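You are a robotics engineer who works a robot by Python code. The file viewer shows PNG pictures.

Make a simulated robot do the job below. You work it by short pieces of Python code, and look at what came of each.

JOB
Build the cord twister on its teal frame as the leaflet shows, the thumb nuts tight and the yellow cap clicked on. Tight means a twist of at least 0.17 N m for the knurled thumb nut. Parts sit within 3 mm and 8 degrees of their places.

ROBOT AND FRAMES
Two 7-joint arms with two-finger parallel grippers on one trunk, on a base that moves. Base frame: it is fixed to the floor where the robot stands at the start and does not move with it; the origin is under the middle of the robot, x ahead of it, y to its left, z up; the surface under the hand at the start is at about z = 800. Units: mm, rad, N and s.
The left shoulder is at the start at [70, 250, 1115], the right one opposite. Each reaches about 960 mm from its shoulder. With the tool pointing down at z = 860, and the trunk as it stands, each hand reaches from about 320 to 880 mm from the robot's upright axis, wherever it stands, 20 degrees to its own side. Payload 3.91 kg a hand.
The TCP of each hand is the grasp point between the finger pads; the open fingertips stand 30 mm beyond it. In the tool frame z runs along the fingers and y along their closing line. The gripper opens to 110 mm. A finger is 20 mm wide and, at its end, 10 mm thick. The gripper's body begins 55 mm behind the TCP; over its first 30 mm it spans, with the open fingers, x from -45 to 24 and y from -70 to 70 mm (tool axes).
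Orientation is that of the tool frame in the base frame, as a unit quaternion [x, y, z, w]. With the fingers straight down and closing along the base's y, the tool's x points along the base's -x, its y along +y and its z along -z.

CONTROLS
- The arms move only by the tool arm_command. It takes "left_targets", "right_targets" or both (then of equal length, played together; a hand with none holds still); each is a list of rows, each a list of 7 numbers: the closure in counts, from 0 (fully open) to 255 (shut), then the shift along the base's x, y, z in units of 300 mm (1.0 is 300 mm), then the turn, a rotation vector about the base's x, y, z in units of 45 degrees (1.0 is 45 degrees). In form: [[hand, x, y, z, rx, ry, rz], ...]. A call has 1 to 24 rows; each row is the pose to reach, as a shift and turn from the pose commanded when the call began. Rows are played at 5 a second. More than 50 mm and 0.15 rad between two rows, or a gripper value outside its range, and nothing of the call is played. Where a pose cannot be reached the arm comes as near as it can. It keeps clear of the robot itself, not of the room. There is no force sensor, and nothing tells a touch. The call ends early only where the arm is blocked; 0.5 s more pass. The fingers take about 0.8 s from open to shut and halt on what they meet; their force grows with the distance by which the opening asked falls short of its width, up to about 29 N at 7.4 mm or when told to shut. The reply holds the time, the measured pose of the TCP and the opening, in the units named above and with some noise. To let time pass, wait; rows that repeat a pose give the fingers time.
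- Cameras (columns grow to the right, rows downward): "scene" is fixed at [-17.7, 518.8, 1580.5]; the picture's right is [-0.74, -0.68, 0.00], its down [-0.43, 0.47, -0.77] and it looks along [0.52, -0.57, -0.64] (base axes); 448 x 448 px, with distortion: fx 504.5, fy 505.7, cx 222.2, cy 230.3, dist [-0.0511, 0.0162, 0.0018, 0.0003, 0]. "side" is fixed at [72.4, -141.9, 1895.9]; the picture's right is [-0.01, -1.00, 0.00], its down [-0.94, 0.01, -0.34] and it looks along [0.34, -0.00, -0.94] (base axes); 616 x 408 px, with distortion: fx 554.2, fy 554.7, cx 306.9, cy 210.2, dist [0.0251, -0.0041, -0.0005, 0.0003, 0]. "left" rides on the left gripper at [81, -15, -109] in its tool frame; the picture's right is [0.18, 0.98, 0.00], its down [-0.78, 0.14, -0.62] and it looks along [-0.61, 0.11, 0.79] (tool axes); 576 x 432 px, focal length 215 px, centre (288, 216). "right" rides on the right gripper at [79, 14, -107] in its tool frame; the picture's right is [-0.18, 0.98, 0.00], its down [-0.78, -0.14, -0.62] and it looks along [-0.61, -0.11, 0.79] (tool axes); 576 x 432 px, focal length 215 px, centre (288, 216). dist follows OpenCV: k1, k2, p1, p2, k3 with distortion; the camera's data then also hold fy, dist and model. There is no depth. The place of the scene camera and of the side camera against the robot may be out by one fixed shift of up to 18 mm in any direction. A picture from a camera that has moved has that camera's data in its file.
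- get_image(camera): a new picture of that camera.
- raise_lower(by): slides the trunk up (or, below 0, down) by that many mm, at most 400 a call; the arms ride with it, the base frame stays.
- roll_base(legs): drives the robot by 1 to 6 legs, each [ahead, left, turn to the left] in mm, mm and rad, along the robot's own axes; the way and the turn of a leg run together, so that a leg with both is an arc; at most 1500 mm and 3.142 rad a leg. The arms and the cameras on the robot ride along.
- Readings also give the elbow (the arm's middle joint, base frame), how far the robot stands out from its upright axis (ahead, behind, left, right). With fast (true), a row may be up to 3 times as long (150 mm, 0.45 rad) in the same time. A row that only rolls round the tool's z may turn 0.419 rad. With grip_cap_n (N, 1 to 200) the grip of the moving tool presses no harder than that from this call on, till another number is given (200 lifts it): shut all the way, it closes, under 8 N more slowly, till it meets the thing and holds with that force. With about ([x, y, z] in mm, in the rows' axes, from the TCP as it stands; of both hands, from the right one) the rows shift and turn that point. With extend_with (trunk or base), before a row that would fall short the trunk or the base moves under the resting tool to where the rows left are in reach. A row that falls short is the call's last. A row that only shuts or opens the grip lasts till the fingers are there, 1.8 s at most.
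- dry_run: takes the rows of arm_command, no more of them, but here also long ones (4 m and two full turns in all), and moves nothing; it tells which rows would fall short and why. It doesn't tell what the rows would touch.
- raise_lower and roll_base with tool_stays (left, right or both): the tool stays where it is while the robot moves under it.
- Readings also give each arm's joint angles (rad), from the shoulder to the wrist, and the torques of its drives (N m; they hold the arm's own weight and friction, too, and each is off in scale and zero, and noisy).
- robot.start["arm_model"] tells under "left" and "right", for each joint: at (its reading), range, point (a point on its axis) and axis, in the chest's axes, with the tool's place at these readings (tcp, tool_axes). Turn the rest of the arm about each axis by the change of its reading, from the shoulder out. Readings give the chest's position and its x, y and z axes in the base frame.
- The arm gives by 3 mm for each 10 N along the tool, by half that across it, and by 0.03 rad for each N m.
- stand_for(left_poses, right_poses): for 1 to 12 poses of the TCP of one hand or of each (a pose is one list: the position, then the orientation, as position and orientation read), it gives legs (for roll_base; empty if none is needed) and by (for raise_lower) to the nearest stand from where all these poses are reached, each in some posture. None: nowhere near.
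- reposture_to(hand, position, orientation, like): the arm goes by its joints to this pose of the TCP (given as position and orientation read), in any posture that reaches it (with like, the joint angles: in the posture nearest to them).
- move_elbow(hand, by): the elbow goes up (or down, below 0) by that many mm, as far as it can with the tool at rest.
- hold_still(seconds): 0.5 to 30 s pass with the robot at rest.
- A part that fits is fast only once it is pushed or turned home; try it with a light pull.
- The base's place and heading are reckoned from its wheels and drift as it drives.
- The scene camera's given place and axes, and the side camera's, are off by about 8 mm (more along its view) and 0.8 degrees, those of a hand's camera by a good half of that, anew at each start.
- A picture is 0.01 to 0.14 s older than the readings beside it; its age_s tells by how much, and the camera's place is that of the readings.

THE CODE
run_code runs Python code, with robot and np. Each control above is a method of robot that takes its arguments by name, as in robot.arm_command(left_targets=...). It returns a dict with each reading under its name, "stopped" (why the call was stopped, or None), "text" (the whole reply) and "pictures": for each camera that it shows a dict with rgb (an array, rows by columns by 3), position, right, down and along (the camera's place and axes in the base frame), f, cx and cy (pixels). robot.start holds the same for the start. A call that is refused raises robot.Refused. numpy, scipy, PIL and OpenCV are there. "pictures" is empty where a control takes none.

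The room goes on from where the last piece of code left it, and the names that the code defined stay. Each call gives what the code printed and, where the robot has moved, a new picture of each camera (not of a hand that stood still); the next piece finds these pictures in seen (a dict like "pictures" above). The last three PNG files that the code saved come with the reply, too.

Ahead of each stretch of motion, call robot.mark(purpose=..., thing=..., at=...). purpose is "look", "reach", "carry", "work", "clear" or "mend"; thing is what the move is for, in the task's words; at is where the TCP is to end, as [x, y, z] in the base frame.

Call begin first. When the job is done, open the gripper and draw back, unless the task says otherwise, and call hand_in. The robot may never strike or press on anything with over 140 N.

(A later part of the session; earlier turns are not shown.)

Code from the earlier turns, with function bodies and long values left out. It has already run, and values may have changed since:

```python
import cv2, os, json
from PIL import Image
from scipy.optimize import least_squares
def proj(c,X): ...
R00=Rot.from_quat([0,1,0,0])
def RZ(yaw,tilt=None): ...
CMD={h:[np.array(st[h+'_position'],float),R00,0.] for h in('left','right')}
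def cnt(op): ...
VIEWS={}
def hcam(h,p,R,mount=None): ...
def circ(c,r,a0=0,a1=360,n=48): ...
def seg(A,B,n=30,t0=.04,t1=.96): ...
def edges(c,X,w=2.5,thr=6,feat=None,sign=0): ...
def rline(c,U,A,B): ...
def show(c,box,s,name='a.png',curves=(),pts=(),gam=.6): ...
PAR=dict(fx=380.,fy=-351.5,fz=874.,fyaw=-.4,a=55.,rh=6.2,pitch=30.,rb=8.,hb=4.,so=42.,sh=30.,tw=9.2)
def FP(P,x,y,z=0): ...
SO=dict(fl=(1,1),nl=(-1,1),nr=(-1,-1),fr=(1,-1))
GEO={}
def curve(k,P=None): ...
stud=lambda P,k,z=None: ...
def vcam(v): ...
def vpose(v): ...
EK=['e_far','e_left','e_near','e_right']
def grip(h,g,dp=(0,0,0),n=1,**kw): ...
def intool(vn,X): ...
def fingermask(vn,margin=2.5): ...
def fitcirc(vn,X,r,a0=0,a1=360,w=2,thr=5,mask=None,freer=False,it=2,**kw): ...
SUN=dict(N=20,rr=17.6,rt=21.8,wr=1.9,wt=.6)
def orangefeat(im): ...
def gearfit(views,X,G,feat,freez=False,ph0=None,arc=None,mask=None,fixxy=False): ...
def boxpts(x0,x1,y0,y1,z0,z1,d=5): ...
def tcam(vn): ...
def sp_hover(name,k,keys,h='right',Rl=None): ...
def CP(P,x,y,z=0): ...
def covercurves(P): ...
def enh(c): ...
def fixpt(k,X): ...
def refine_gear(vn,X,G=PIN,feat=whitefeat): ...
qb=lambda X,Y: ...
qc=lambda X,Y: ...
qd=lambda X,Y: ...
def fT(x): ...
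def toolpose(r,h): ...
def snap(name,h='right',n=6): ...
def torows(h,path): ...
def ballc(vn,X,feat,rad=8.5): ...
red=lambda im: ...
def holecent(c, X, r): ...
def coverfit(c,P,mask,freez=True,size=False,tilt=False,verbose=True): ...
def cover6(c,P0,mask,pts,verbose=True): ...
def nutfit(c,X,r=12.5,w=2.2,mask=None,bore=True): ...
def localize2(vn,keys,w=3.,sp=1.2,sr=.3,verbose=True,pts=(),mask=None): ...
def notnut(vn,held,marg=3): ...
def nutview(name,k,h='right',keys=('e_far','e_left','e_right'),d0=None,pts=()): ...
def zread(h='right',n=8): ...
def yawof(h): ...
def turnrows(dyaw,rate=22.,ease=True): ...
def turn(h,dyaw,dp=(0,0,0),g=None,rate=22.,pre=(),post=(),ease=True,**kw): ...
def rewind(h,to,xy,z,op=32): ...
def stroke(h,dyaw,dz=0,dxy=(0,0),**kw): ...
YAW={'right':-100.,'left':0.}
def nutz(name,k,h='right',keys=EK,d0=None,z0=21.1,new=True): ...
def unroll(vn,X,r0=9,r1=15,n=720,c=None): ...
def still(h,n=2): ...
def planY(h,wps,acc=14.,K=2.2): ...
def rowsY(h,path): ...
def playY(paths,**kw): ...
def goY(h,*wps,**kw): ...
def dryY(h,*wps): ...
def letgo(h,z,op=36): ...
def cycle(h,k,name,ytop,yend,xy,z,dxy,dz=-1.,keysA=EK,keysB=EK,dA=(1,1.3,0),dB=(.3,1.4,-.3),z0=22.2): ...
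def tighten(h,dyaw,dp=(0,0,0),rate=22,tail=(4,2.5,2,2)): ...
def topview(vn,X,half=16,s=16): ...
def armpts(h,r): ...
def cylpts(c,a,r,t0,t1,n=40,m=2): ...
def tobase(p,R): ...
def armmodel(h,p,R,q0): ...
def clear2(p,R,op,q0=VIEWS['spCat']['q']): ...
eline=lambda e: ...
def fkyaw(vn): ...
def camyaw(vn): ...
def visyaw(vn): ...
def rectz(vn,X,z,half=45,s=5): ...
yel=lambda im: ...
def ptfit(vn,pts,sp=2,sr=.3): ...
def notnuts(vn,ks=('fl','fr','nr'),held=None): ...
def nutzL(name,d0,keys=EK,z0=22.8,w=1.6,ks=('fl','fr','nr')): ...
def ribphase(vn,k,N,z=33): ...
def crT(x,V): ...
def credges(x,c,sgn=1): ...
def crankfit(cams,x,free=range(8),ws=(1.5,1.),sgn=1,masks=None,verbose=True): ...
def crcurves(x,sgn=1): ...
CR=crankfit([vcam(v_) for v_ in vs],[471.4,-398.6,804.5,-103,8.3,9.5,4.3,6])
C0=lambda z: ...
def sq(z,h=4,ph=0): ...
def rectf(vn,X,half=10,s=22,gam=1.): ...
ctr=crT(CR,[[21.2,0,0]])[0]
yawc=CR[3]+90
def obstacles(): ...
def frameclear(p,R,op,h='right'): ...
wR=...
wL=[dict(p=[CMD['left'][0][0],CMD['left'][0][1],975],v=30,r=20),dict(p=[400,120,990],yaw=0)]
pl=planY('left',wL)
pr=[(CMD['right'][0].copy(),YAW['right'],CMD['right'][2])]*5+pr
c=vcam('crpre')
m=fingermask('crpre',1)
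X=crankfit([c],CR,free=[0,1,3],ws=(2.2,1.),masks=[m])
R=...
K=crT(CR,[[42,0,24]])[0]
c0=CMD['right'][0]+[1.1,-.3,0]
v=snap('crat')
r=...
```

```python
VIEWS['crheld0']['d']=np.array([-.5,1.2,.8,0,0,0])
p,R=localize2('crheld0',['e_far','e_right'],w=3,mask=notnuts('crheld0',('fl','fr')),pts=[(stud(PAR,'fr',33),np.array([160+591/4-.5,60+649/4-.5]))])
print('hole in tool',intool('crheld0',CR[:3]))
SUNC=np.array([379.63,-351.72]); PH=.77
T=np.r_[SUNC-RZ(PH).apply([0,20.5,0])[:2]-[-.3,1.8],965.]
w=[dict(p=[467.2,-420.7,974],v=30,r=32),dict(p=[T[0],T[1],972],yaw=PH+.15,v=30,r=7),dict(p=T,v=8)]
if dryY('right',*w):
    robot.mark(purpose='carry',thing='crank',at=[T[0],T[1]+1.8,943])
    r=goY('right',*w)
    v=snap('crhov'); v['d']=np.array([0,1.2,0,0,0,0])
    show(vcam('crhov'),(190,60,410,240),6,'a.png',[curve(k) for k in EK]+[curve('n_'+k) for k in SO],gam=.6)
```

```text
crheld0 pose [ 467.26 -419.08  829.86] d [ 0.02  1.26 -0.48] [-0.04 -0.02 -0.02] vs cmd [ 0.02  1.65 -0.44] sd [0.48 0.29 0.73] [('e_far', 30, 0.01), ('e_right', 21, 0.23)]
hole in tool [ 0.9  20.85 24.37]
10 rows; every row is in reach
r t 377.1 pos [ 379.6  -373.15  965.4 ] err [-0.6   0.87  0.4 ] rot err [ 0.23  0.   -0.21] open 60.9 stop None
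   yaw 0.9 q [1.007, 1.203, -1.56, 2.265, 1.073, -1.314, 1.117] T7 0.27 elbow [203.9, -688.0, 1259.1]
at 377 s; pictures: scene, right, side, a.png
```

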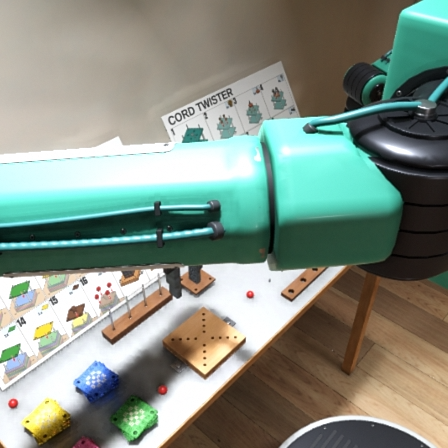

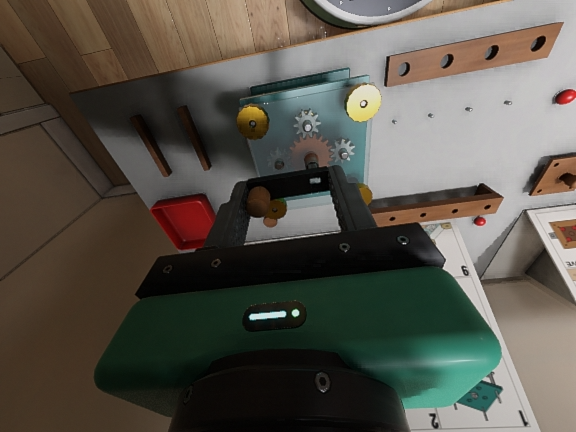

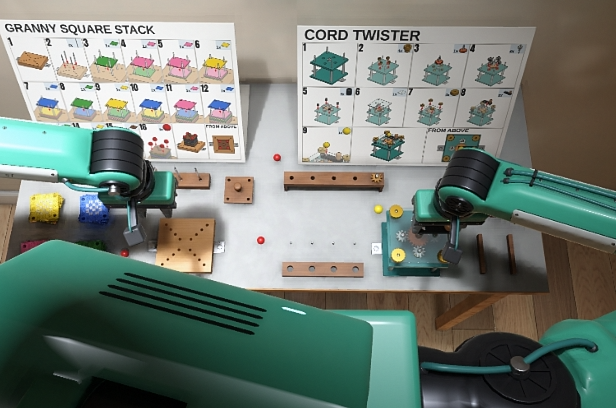

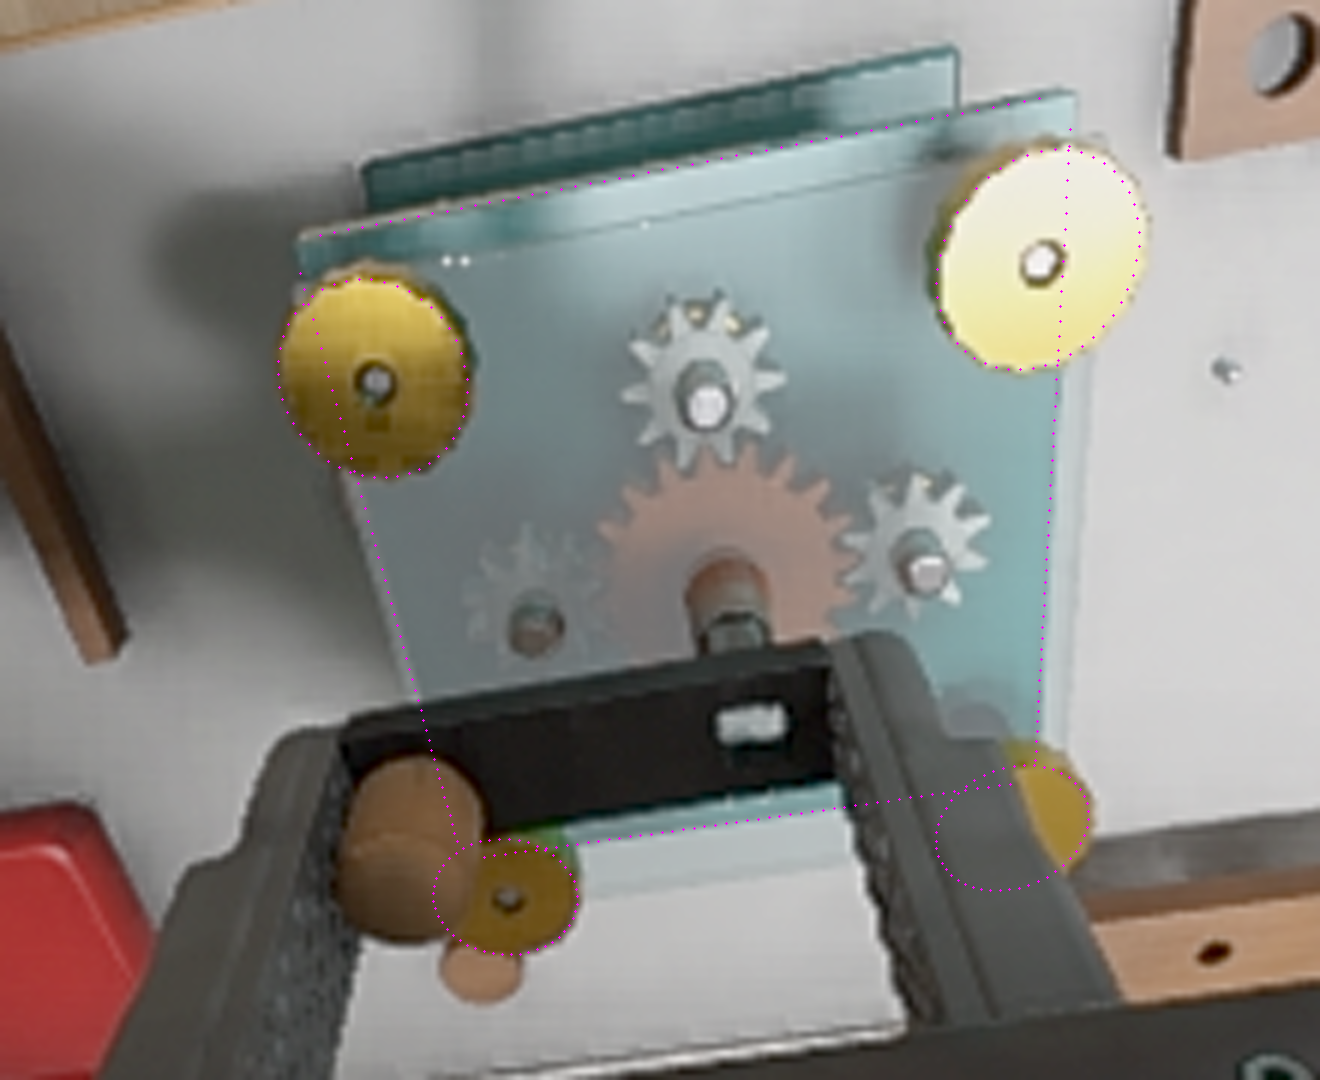

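```python
def lcam(vn): c=hcam(VIEWS[vn]['h'],np.zeros(3),R00); c['rgb']=VIEWS[vn]['rgb']; return c
def polymask(c,X,marg=3):
    m=np.zeros((432,576),np.uint8); cv2.fillConvexPoly(m,cv2.convexHull(np.round(proj(c,X)).astype(np.int32)),1); m=cv2.dilate(m,np.ones((2*marg+1,)*2,np.uint8))
    return lambda U:m[np.clip(np.round(U[:,1]).astype(int),0,431),np.clip(np.round(U[:,0]).astype(int),0,575)]==0
def crhover(vn,X0):
    lc=lcam(vn); mb=polymask(lc,boxpts(-11,11,-32,32,-31.5,-24)); mk=polymask(lc,boxpts(-9,9,-30,-12,-25,1),2); mn=notnuts(vn,tuple(SO)); fm=fingermask(vn,1)
    p,R=localize2(vn,EK,w=1.5,mask=lambda U:mb(U)&mk(U)&mn(U))
    X=np.array(X0,float); O=[]
    for w in(1.6,1.):
        O=[]
        for k,ab in {'far':([-8,9,0],[28,9,0]),'near_b':([-8,-9,-X[7]],[45,-9,-X[7]]),'near_t':([-8,-9,0],[30,-9,0]),'h_near':([-3,-4.25,0],[3,-4.25,0]),'h_farb':([-3,4.25,-X[7]],[3,4.25,-X[7]]),'h_l':([4.25,-3.5,0],[4.25,-1,0]),'h_r':([-4.25,-3.5,-X[7]],[-4.25,-1,-X[7]])}.items():
            U=edges(lc,seg(*crT(X,ab),30 if k[0]!='h' else 8),w,thr=3); U=U[fm(U)] if len(U) else U
            if len(U)>3: O.append((k,ab,U))
        def f(v): y=X.copy(); y[[0,1,3]]=v; return np.concatenate([rline(lc,U,*crT(y,ab)) for k,ab,U in O])
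        s=least_squares(f,X[[0,1,3]],loss='cauchy',f_scale=.3); X[[0,1,3]]=s.x
    print('held',X[:4],[(k,len(U),round(float(np.median(rline(lc,U,*crT(X,ab)))),2)) for k,ab,U in O])
    Rw=R*R00.inv(); Hh=p+Rw.apply(X[:3]); yaw=np.degrees(Rw.as_rotvec()[2])+X[3]+90
    print('hole top',Hh,'above plate',Hh[2]-PAR['fz'],'off',SUNC-Hh[:2],'yaw',yaw)
    a=show(lc,(240,140,350,220),12,None,crcurves(X),[U for _,_,U in O],gam=.4)
    b=show(vcam(vn),(295,140,335,220),12,None,[circ(np.r_[SUNC,C0(z)[2]],r_,n=24) for z,r_ in((20,6),(36,5.75),(51.3,2.5))],gam=.5)
    Image.fromarray(np.hstack([a,b])).save('a.png'); return X,Hh,yaw
XH,Hh,yw=crhover('crhov',[-.9,20.85,-24.5,-90,9,9.85,4.28,6])
```

```text
crhov pose [ 380.84 -372.9   966.03] d [0.94 0.4  0.25] [ 0.01 -0.03  0.04] vs cmd [0.63 1.12 1.03] sd [0.3  0.47 1.14] [('e_left', 27, 0.13), ('e_near', 43, 0.1)]
held [ -1.08  20.78 -24.5  -90.2 ] [('far', 30, -0.19), ('near_b', 30, 0.01), ('near_t', 20, 0.8), ('h_near', 8, 0.3), ('h_farb', 8, -0.07), ('h_l', 8, 0.05)]
hole top [ 379.47 -352.05  941.6 ] above plate 65.21405072191328 off [0.16 0.33] yaw 0.6324725829923494
at 377 s; pictures: a.png
```

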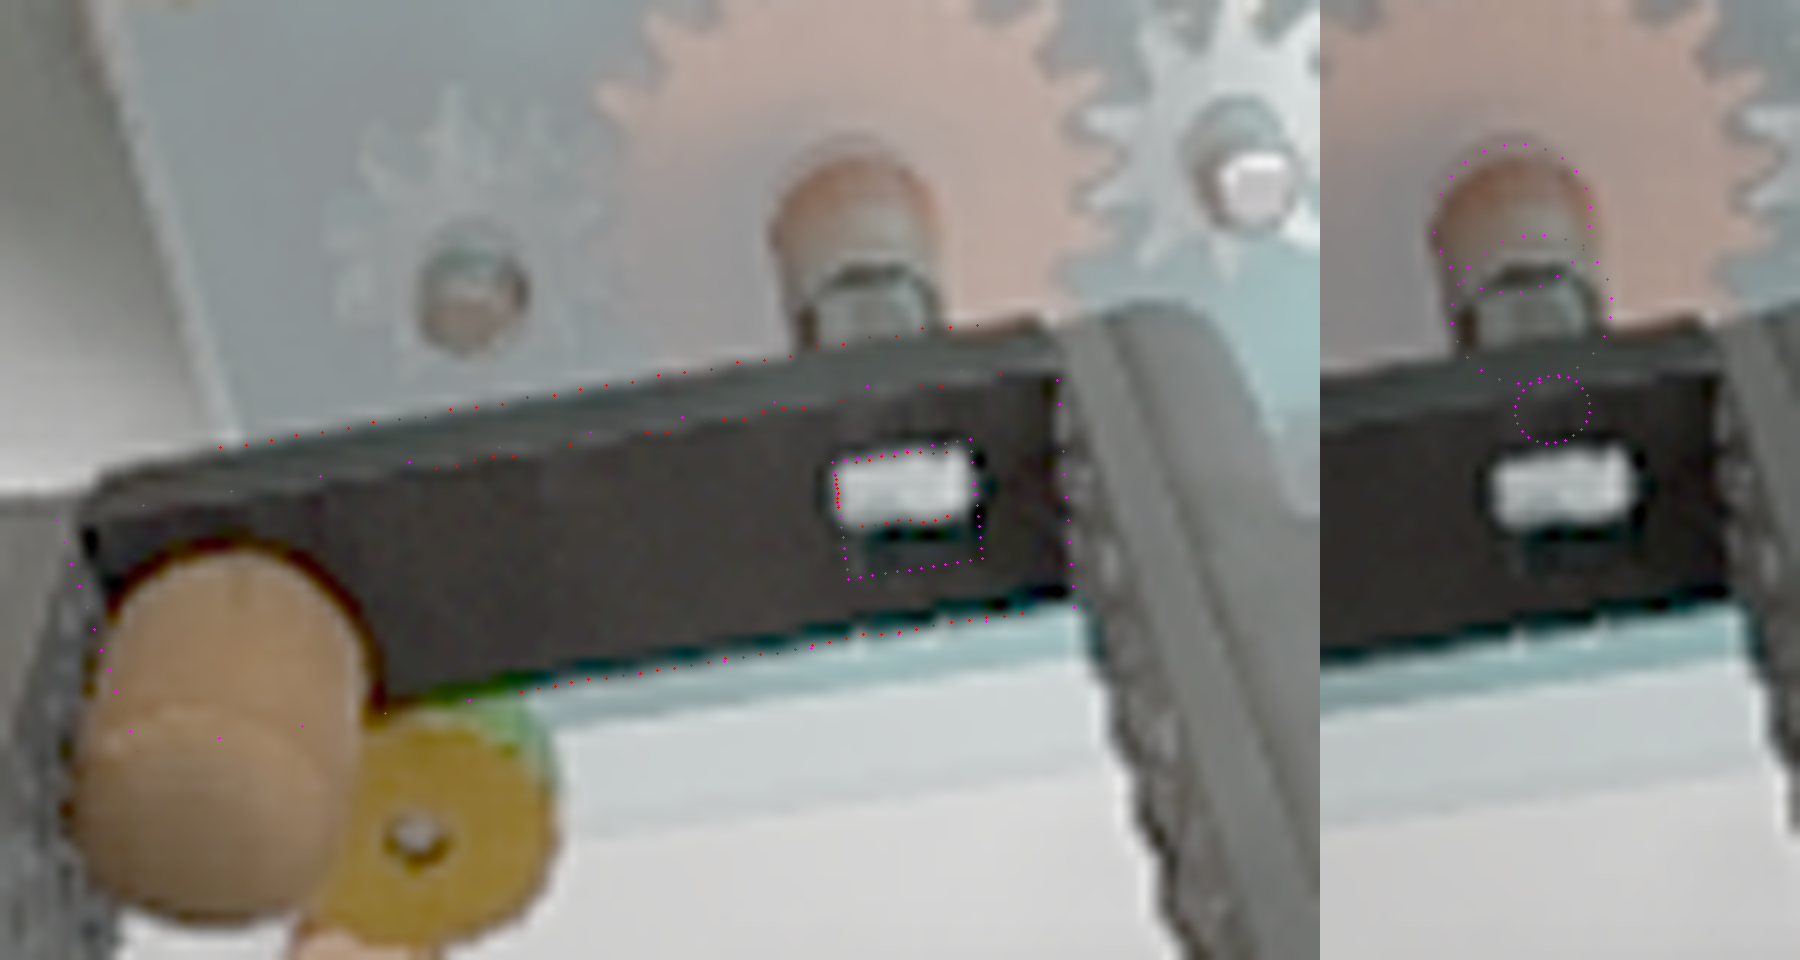

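```python
def nutpts(vn,ks,mask=None):
    c=vcam(vn); o=[]
    for k in ks:
        d=stud(PAR,k)[:2]-c['position'][:2]
        X,r_,U=fitcirc(c,stud(PAR,k,33),2.9,w=1.3,freer=True)
        o.append((stud(PAR,k,33),proj(c,X)[0])); print('  ',k,(X-stud(PAR,k,33))[:2],round(r_,2),len(U))
    return o
lc=lcam('crhov'); mb=polymask(lc,boxpts(-11,11,-32,32,-31.5,-24)); mk=polymask(lc,boxpts(-9,9,-30,-12,-25,1),2); mn=notnuts('crhov',tuple(SO))
U0=lambda x,y:np.array([190+(x+.5)/6-.5,60+(y+.5)/6-.5])
pts=[(stud(PAR,'nr',33),U0(376,385)),(stud(PAR,'nl',33),U0(1043,264)),(stud(PAR,'fr',33),U0(509,900))]
p,R=localize2('crhov',EK,w=1.5,mask=lambda U:mb(U)&mk(U)&mn(U),pts=pts)
print([proj(vcam('crhov'),X)[0]-u for X,u in pts]); nutpts('crhov',('nr','nl','fr'))
Rw=R*R00.inv(); Hh=p+Rw.apply(XH[:3]); print(Hh,SUNC-Hh[:2],Hh[2]-PAR['fz'])
print(gearfit(['crhov'],C0(13.7),SUN,orangefeat,ph0=0.7,arc=(100,250)))
```

```text
crhov pose [ 380.2  -372.69  964.67] d [ 0.31  0.6  -1.11] [ 0.09 -0.33 -0.04] vs cmd [-0.    1.33 -0.33] sd [0.23 0.24 0.43] [('e_left', 27, 0.14), ('e_near', 39, 0.52)]
[array([-0.39, -0.82]), array([ 0.13, -0.66]), array([-0.29, -0.26])]
   nr [0.42 0.14] 2.87 32
   nl [ 0.37 -0.17] 2.71 41
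   fr [-0.43  0.26] 1.56 48
[ 378.99 -351.82  940.26] [0.64 0.1 ] 63.87433658775092
(array([ 380.19, -351.49,  890.09]), np.float64(1.3432893003397406), np.float64(0.9487732675813904))
at 377 s; pictures: none, as the robot has not moved
```

```python
v=VIEWS['crhov']
def fullpts(vn):
    c=vcam(vn); o=[]; lc=lcam(vn); mb=polymask(lc,boxpts(-11,11,-32,32,-31.5,-24)); mk=polymask(lc,boxpts(-9,9,-30,-12,-25,1),2); fm=fingermask(vn,1); m=lambda U:mb(U)&mk(U)&fm(U)
    for k in('nr','nl'):
        X,r_,U=fitcirc(c,stud(PAR,k,33),12.2,w=1.5,freer=True,mask=m); X2,r2,_=fitcirc(c,X,2.8,w=1.2,freer=True)
        o.append((stud(PAR,k,33),proj(c,(X+X2)/2)[0])); print('  ',k,(X-stud(PAR,k,33))[:2],(X2-stud(PAR,k,33))[:2],round(r_,2))
    X,r_,U=fitcirc(c,stud(PAR,'fr',33),12.2,-100,100,w=1.5,mask=m); o.append((stud(PAR,'fr',33),proj(c,X)[0])); print('   fr',(X-stud(PAR,'fr',33))[:2])
    G_,ph,sc=gearfit([vn],C0(13.7),SUN,orangefeat,ph0=0.7,arc=(100,250)); o.append((np.r_[SUNC,G_[2]],proj(c,G_)[0])); print('   sun',G_[:2]-SUNC,ph)
    return o,m
for it in range(2):
    pts,m=fullpts('crhov'); mn=notnuts('crhov',tuple(SO))
    p,R=localize2('crhov',['e_left'],w=1.2,mask=lambda U:m(U)&mn(U),pts=pts,sp=.8,sr=.2)
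    Rw=R*R00.inv(); Hh=p+Rw.apply(XH[:3]); print(Hh,'off',SUNC-Hh[:2],Hh[2]-PAR['fz'],[np.round(proj(vcam('crhov'),X)[0]-u,2) for X,u in pts])
show(vcam('crhov'),(230,60,390,200),9,'a.png',[curve(k) for k in EK]+[curve('n_'+k) for k in SO]+[circ(np.r_[SUNC,C0(z)[2]],r_,n=24) for z,r_ in((36,5.6),)]+[sq(36,3.5)+np.r_[SUNC-C0(0)[:2],0]],gam=.6)
```

```text
nr [0.45 0.22] [0.43 0.15] 12.12
   nl [ 0.34 -0.26] [ 0.36 -0.2 ] 12.14
   fr [ 0.09 -0.04]
   sun [0.56 0.23] 1.3432893003397406
crhov pose [ 379.89 -372.67  965.44] d [-0.    0.62 -0.34] [ 0.    0.   -0.02] vs cmd [-0.31  1.35  0.44] sd [0.21 0.19 0.39] [('e_left', 27, 0.13)]
[ 378.53 -351.83  941.01] off [1.1  0.11] 64.6204634190633 [array([ 0.09, -0.13]), array([0.06, 0.12]), array([0.21, 0.06]), array([-0.2, -0.1])]
   nr [ 0.09 -0.07] [ 0.07 -0.14] 12.19
   nl [-0.09 -0.06] [-0.07 -0.  ] 12.2
   fr [-0.16 -0.16]
   sun [0.13 0.18] 1.3808107941892045
crhov pose [ 379.89 -372.68  965.46] d [-0.    0.62 -0.33] [ 0.   -0.   -0.02] vs cmd [-0.31  1.34  0.46] sd [0.21 0.19 0.39] [('e_left', 27, 0.13)]
[ 378.53 -351.84  941.02] off [1.1  0.12] 64.63716261415607 [array([ 0.11, -0.13]), array([0.04, 0.11]), array([0.2 , 0.09]), array([-0.2 , -0.11])]
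at 377 s; pictures: a.png
```

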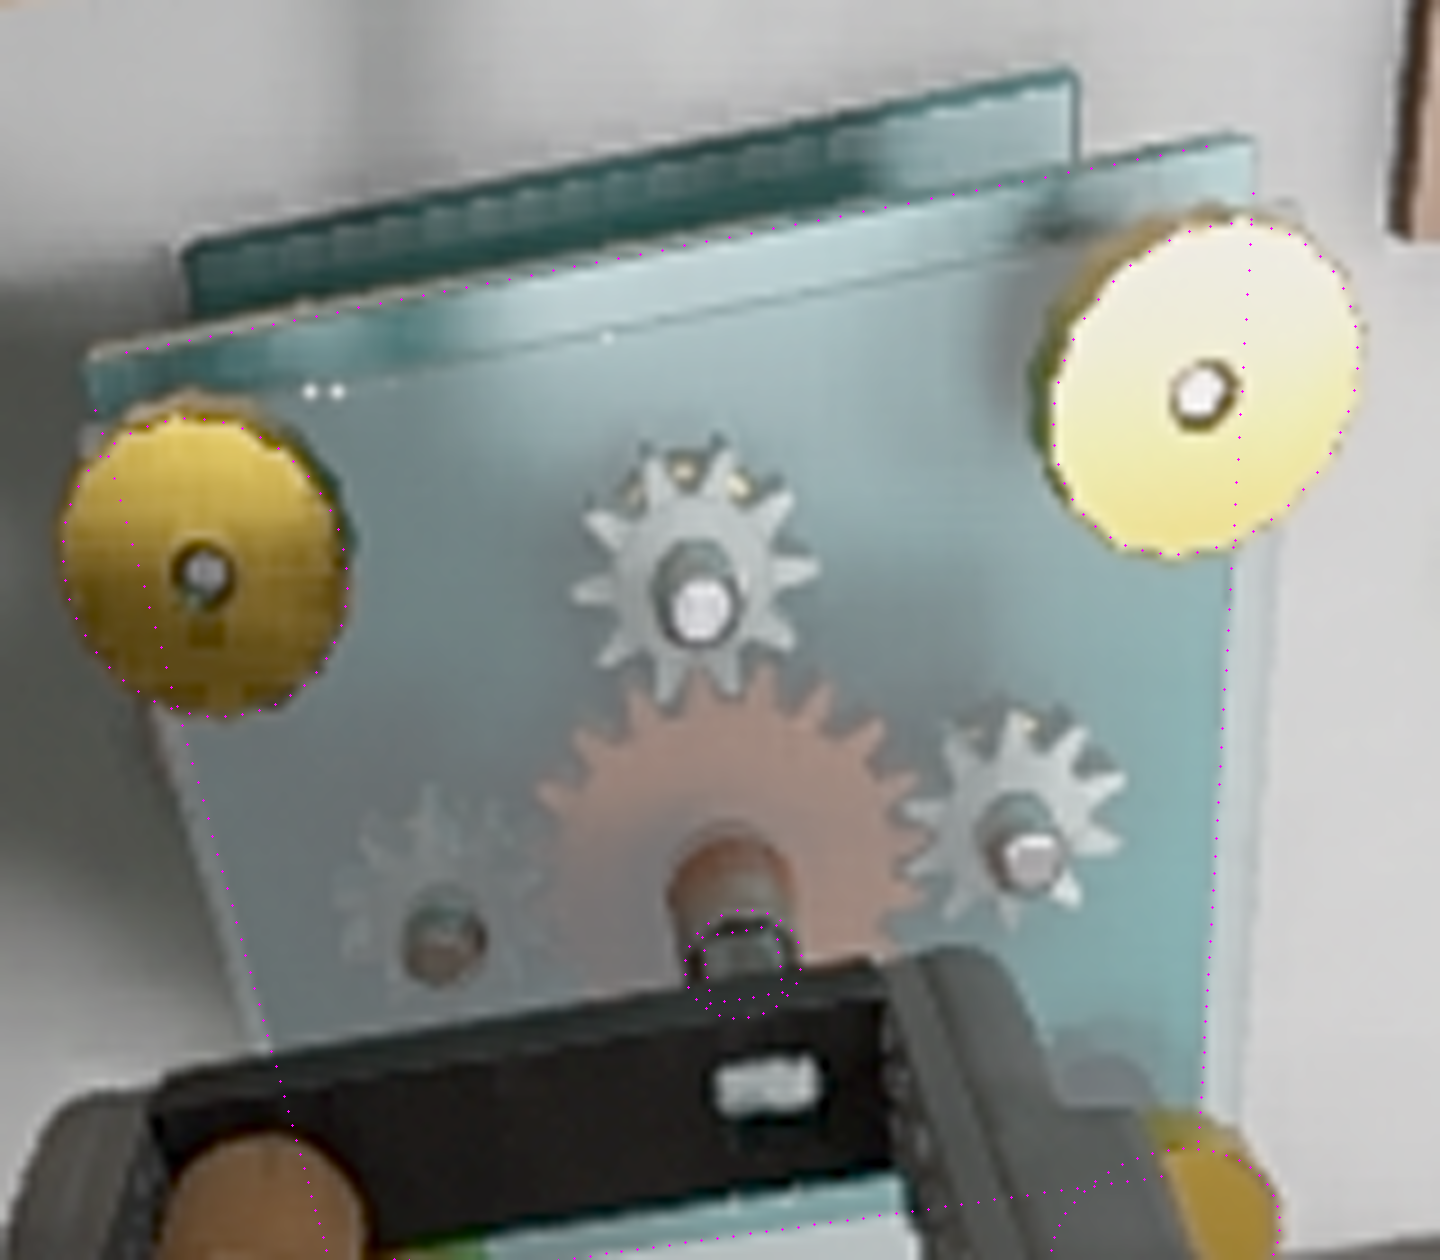

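```python
c0=CMD['right'][0]+[1.0,.15,0]
r=goY('right',dict(p=c0-[0,0,3],v=3,r=1),dict(p=[c0[0],c0[1],946.8],v=6))
def crcheck(vn,d0):
    v=snap(vn); v['d']=np.array(d0,float); localize2(vn,['e_left'],w=1.5,mask=notnuts(vn,tuple(SO)),verbose=False)
    for it in range(2):
        pts,m=fullpts(vn); mn=notnuts(vn,tuple(SO))
        p,R=localize2(vn,['e_left'],w=1.2,mask=lambda U:m(U)&mn(U),pts=pts[:3],sp=.8,sr=.2,verbose=it==1)
    Rw=R*R00.inv(); Hh=p+Rw.apply(XH[:3]); print('hole top',Hh,'off',SUNC-Hh[:2],'above plate',Hh[2]-PAR['fz'])
    lc=lcam(vn); a=show(lc,(240,140,350,220),12,None,crcurves(XH),gam=.4)
    b=show(vcam(vn),(295,140,335,220),12,None,[circ(np.r_[SUNC,C0(z)[2]],r_,n=24) for z,r_ in((51.3,2.5),)],gam=.5)
    Image.fromarray(np.hstack([a,b])).save('a.png'); return p,R
p,R=crcheck('crmid',VIEWS['crhov']['d'])
```

```text
r t 378.4 pos [ 381.4  -373.65  946.3 ] err [ 0.2   0.22 -0.5 ] rot err [ 0.11  0.   -0.21] open 60.9 stop None
   yaw 0.9 q [0.977, 1.185, -1.571, 2.232, 1.042, -1.286, 1.114] T7 0.21 elbow [212.8, -683.9, 1253.7]
   nr [-0.01  0.1 ] [0.01 0.07] 12.14
   nl [-0.11 -0.04] [-0.03  0.1 ] 12.14
   fr [-0.37  0.13]
   sun [0.27 0.54] 1.39470403960773
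   nr [0.06 0.  ] [ 0.07 -0.04] 12.16
   nl [-0.03 -0.03] [0.05 0.12] 12.16
   fr [-0.14  0.03]
   sun [0.38 0.48] 1.3925375236549988
crmid pose [ 381.55 -372.77  947.14] d [0.01 0.66 0.45] [ 0.03 -0.01  0.01] vs cmd [0.34 1.1  0.34] sd [0.19 0.17 0.35] [('e_left', 27, 0.13)]
hole top [ 380.21 -351.92  922.71] off [-0.58  0.2 ] above plate 46.32069179033715
at 378 s; pictures: scene, right, side, a.png
```

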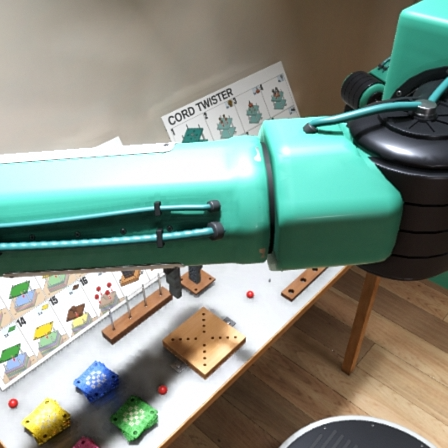

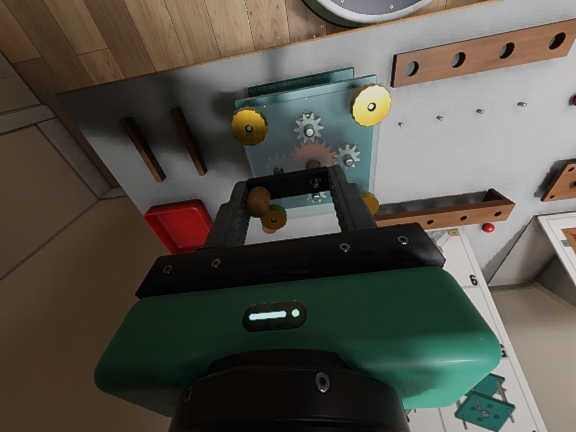

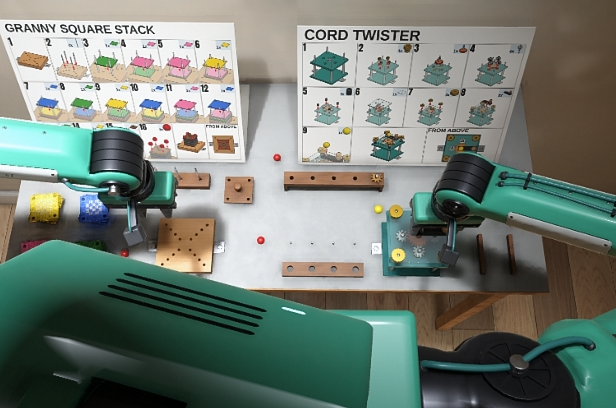

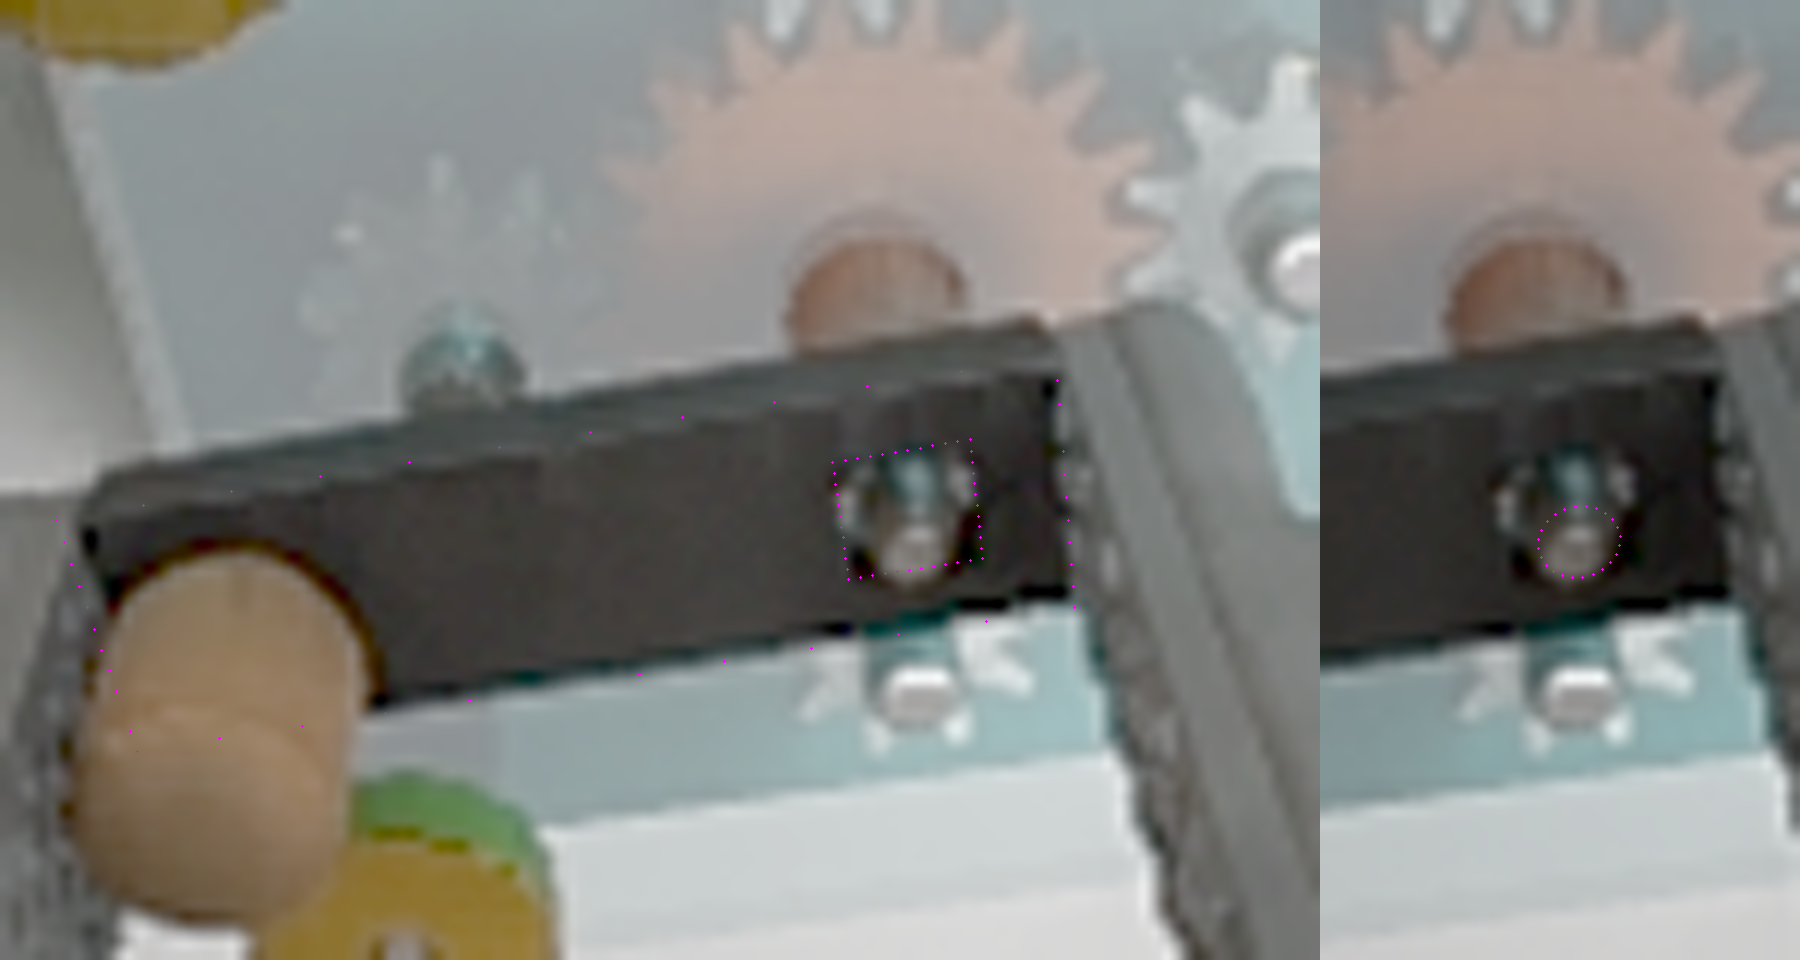

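```python
c0=CMD['right'][0]+[-.35,.15,0]
robot.mark(purpose='work',thing='crank',at=[c0[0],c0[1]+1.2,943])
r=goY('right',dict(p=[c0[0],c0[1],940.2],v=3.5))
p,R=crcheck('crin',VIEWS['crmid']['d'])
```

```text
r t 378.9 pos [ 381.6  -373.25  943.5 ] err [0.75 0.47 3.3 ] rot err [ 0.34  0.   -0.21] open 60.9 stop None
   yaw 0.9 q [0.97, 1.182, -1.573, 2.227, 1.035, -1.276, 1.112] T7 0.23 elbow [210.2, -684.9, 1247.4]
   nr [ 0.46 -0.21] [ 0.45 -0.2 ] 12.25
   nl [0.44 0.02] [0.54 0.05] 12.28
   fr [ 0.51 -0.38]
   sun [0.71 0.36] 1.5721551235795643
   nr [ 0.05 -0.01] [ 0.03 -0.  ] 12.22
   nl [0.   0.05] [0.08 0.05] 12.26
   fr [-0.15 -0.17]
   sun [0.22 0.47] 1.585128491072782
crin pose [ 381.3  -372.41  944.23] d [-0.33  1.24  0.04] [ 0.02 -0.01  0.04] vs cmd [0.44 1.3  4.03] sd [0.18 0.16 0.35] [('e_left', 27, 0.13)]
hole top [ 379.96 -351.48  919.87] off [-0.33 -0.24] above plate 43.48517912404975
at 379 s; pictures: scene, right, side, a.png
```

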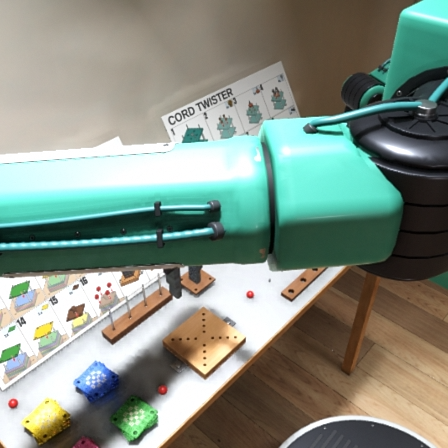

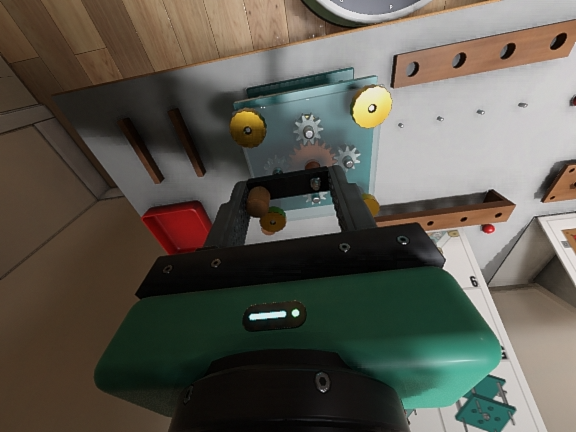

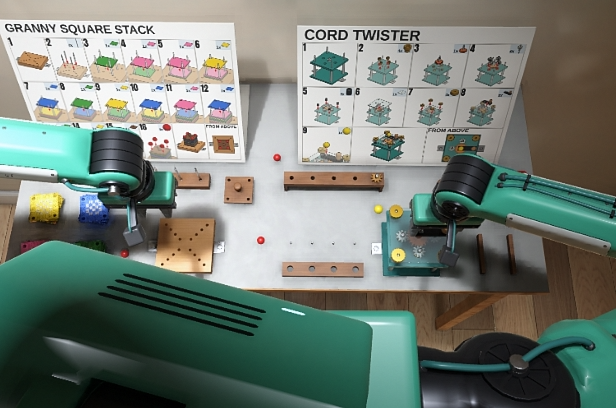

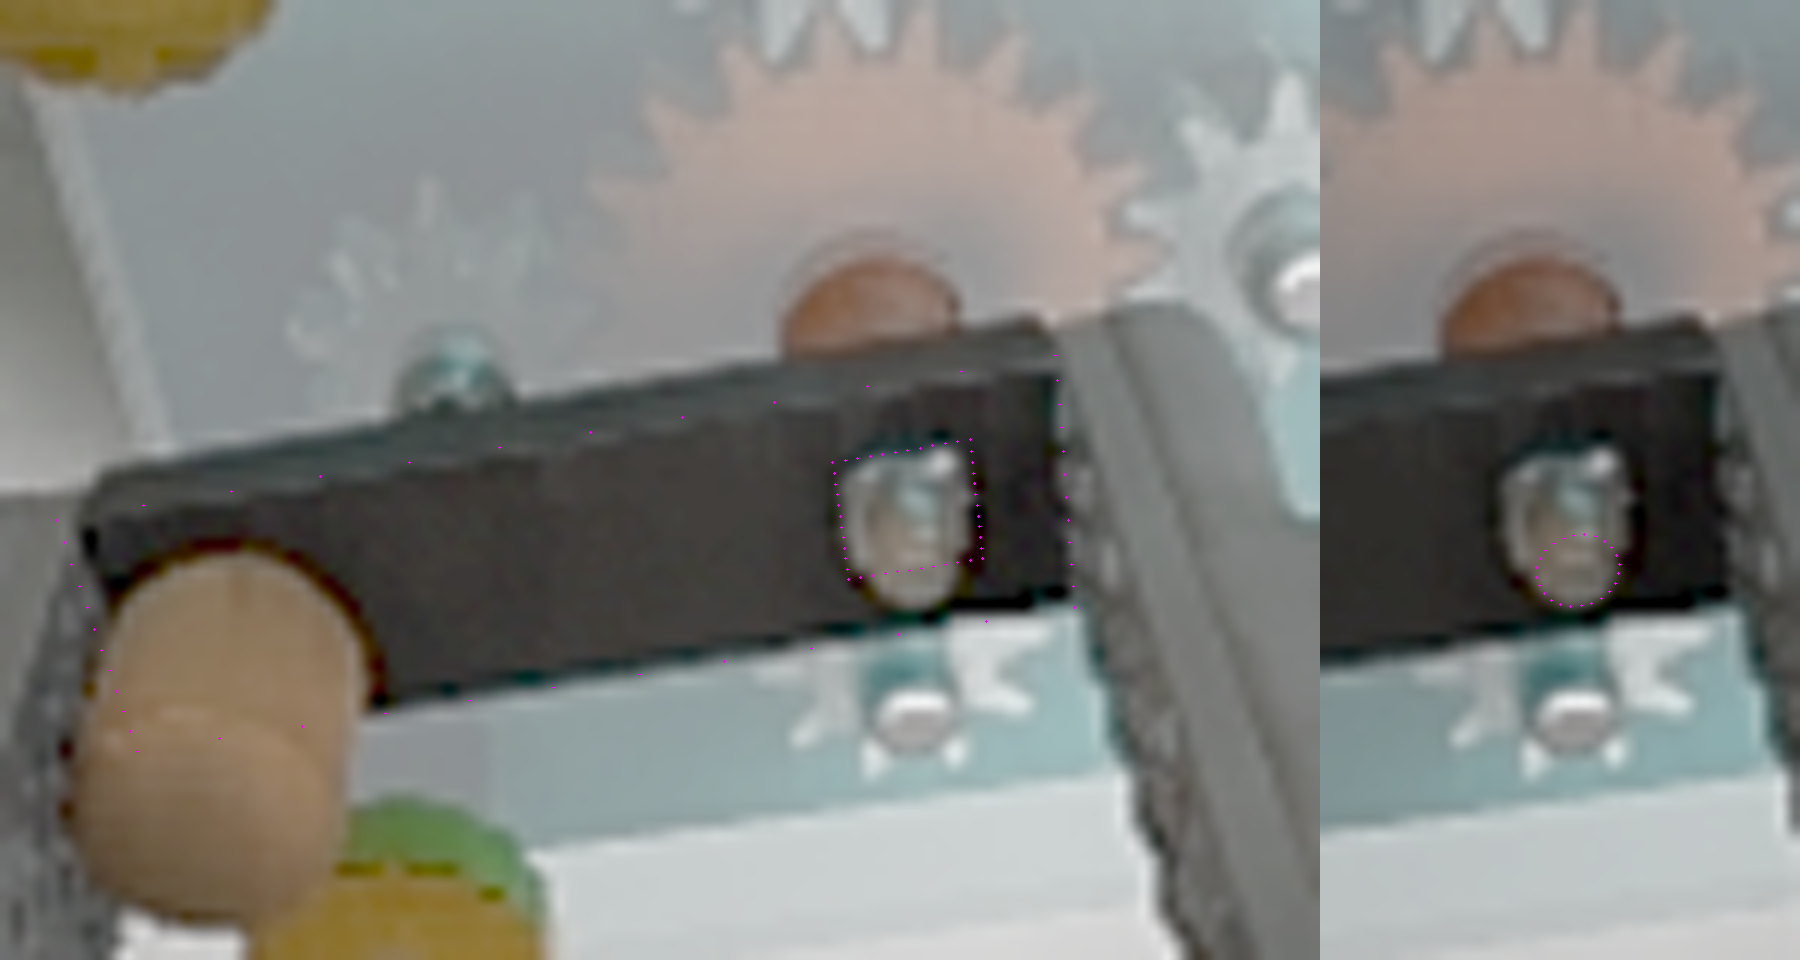

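```python
c0=CMD['right'][0]
r=goY('right',dict(p=[c0[0],c0[1],937.7],v=2.5))
print(r['right_joint torques'])
p,R=crcheck('crin2',VIEWS['crin']['d'])
Image.fromarray(np.hstack([show(lcam(n_),(290,155,340,205),14,None,gam=.45) for n_ in('crin','crin2')])).save('b.png')
```

```text
r t 379.6 pos [ 381.6  -373.25  943.4 ] err [0.75 0.47 5.7 ] rot err [ 0.46  0.   -0.1 ] open 60.9 stop None
   yaw 0.9 q [0.97, 1.183, -1.571, 2.225, 1.038, -1.272, 1.108] T7 0.24 elbow [208.8, -685.0, 1251.2]
[8.66, 4.29, 0.9, -0.01, 0.1, 0.62, 0.24]
   nr [ 0.56 -0.25] [ 0.48 -0.32] 12.31
   nl [0.5  0.07] [0.54 0.09] 12.29
   fr [ 0.68 -0.48]
   sun [0.71 0.32] 1.4158795294222437
   nr [0.09 0.01] [ 0.01 -0.05] 12.27
   nl [0.01 0.05] [0.05 0.08] 12.23
   fr [-0.13 -0.18]
   sun [0.14 0.46] 1.423420919137551
crin2 pose [ 381.28 -372.36  944.13] d [-0.33  1.   -0.23] [ 0.01 -0.01  0.04] vs cmd [0.42 1.35 6.43] sd [0.18 0.16 0.34] [('e_left', 26, 0.13)]
hole top [ 379.97 -351.38  919.81] off [-0.34 -0.34] above plate 43.42666322813079
at 380 s; pictures: scene, side, a.png, b.png
```

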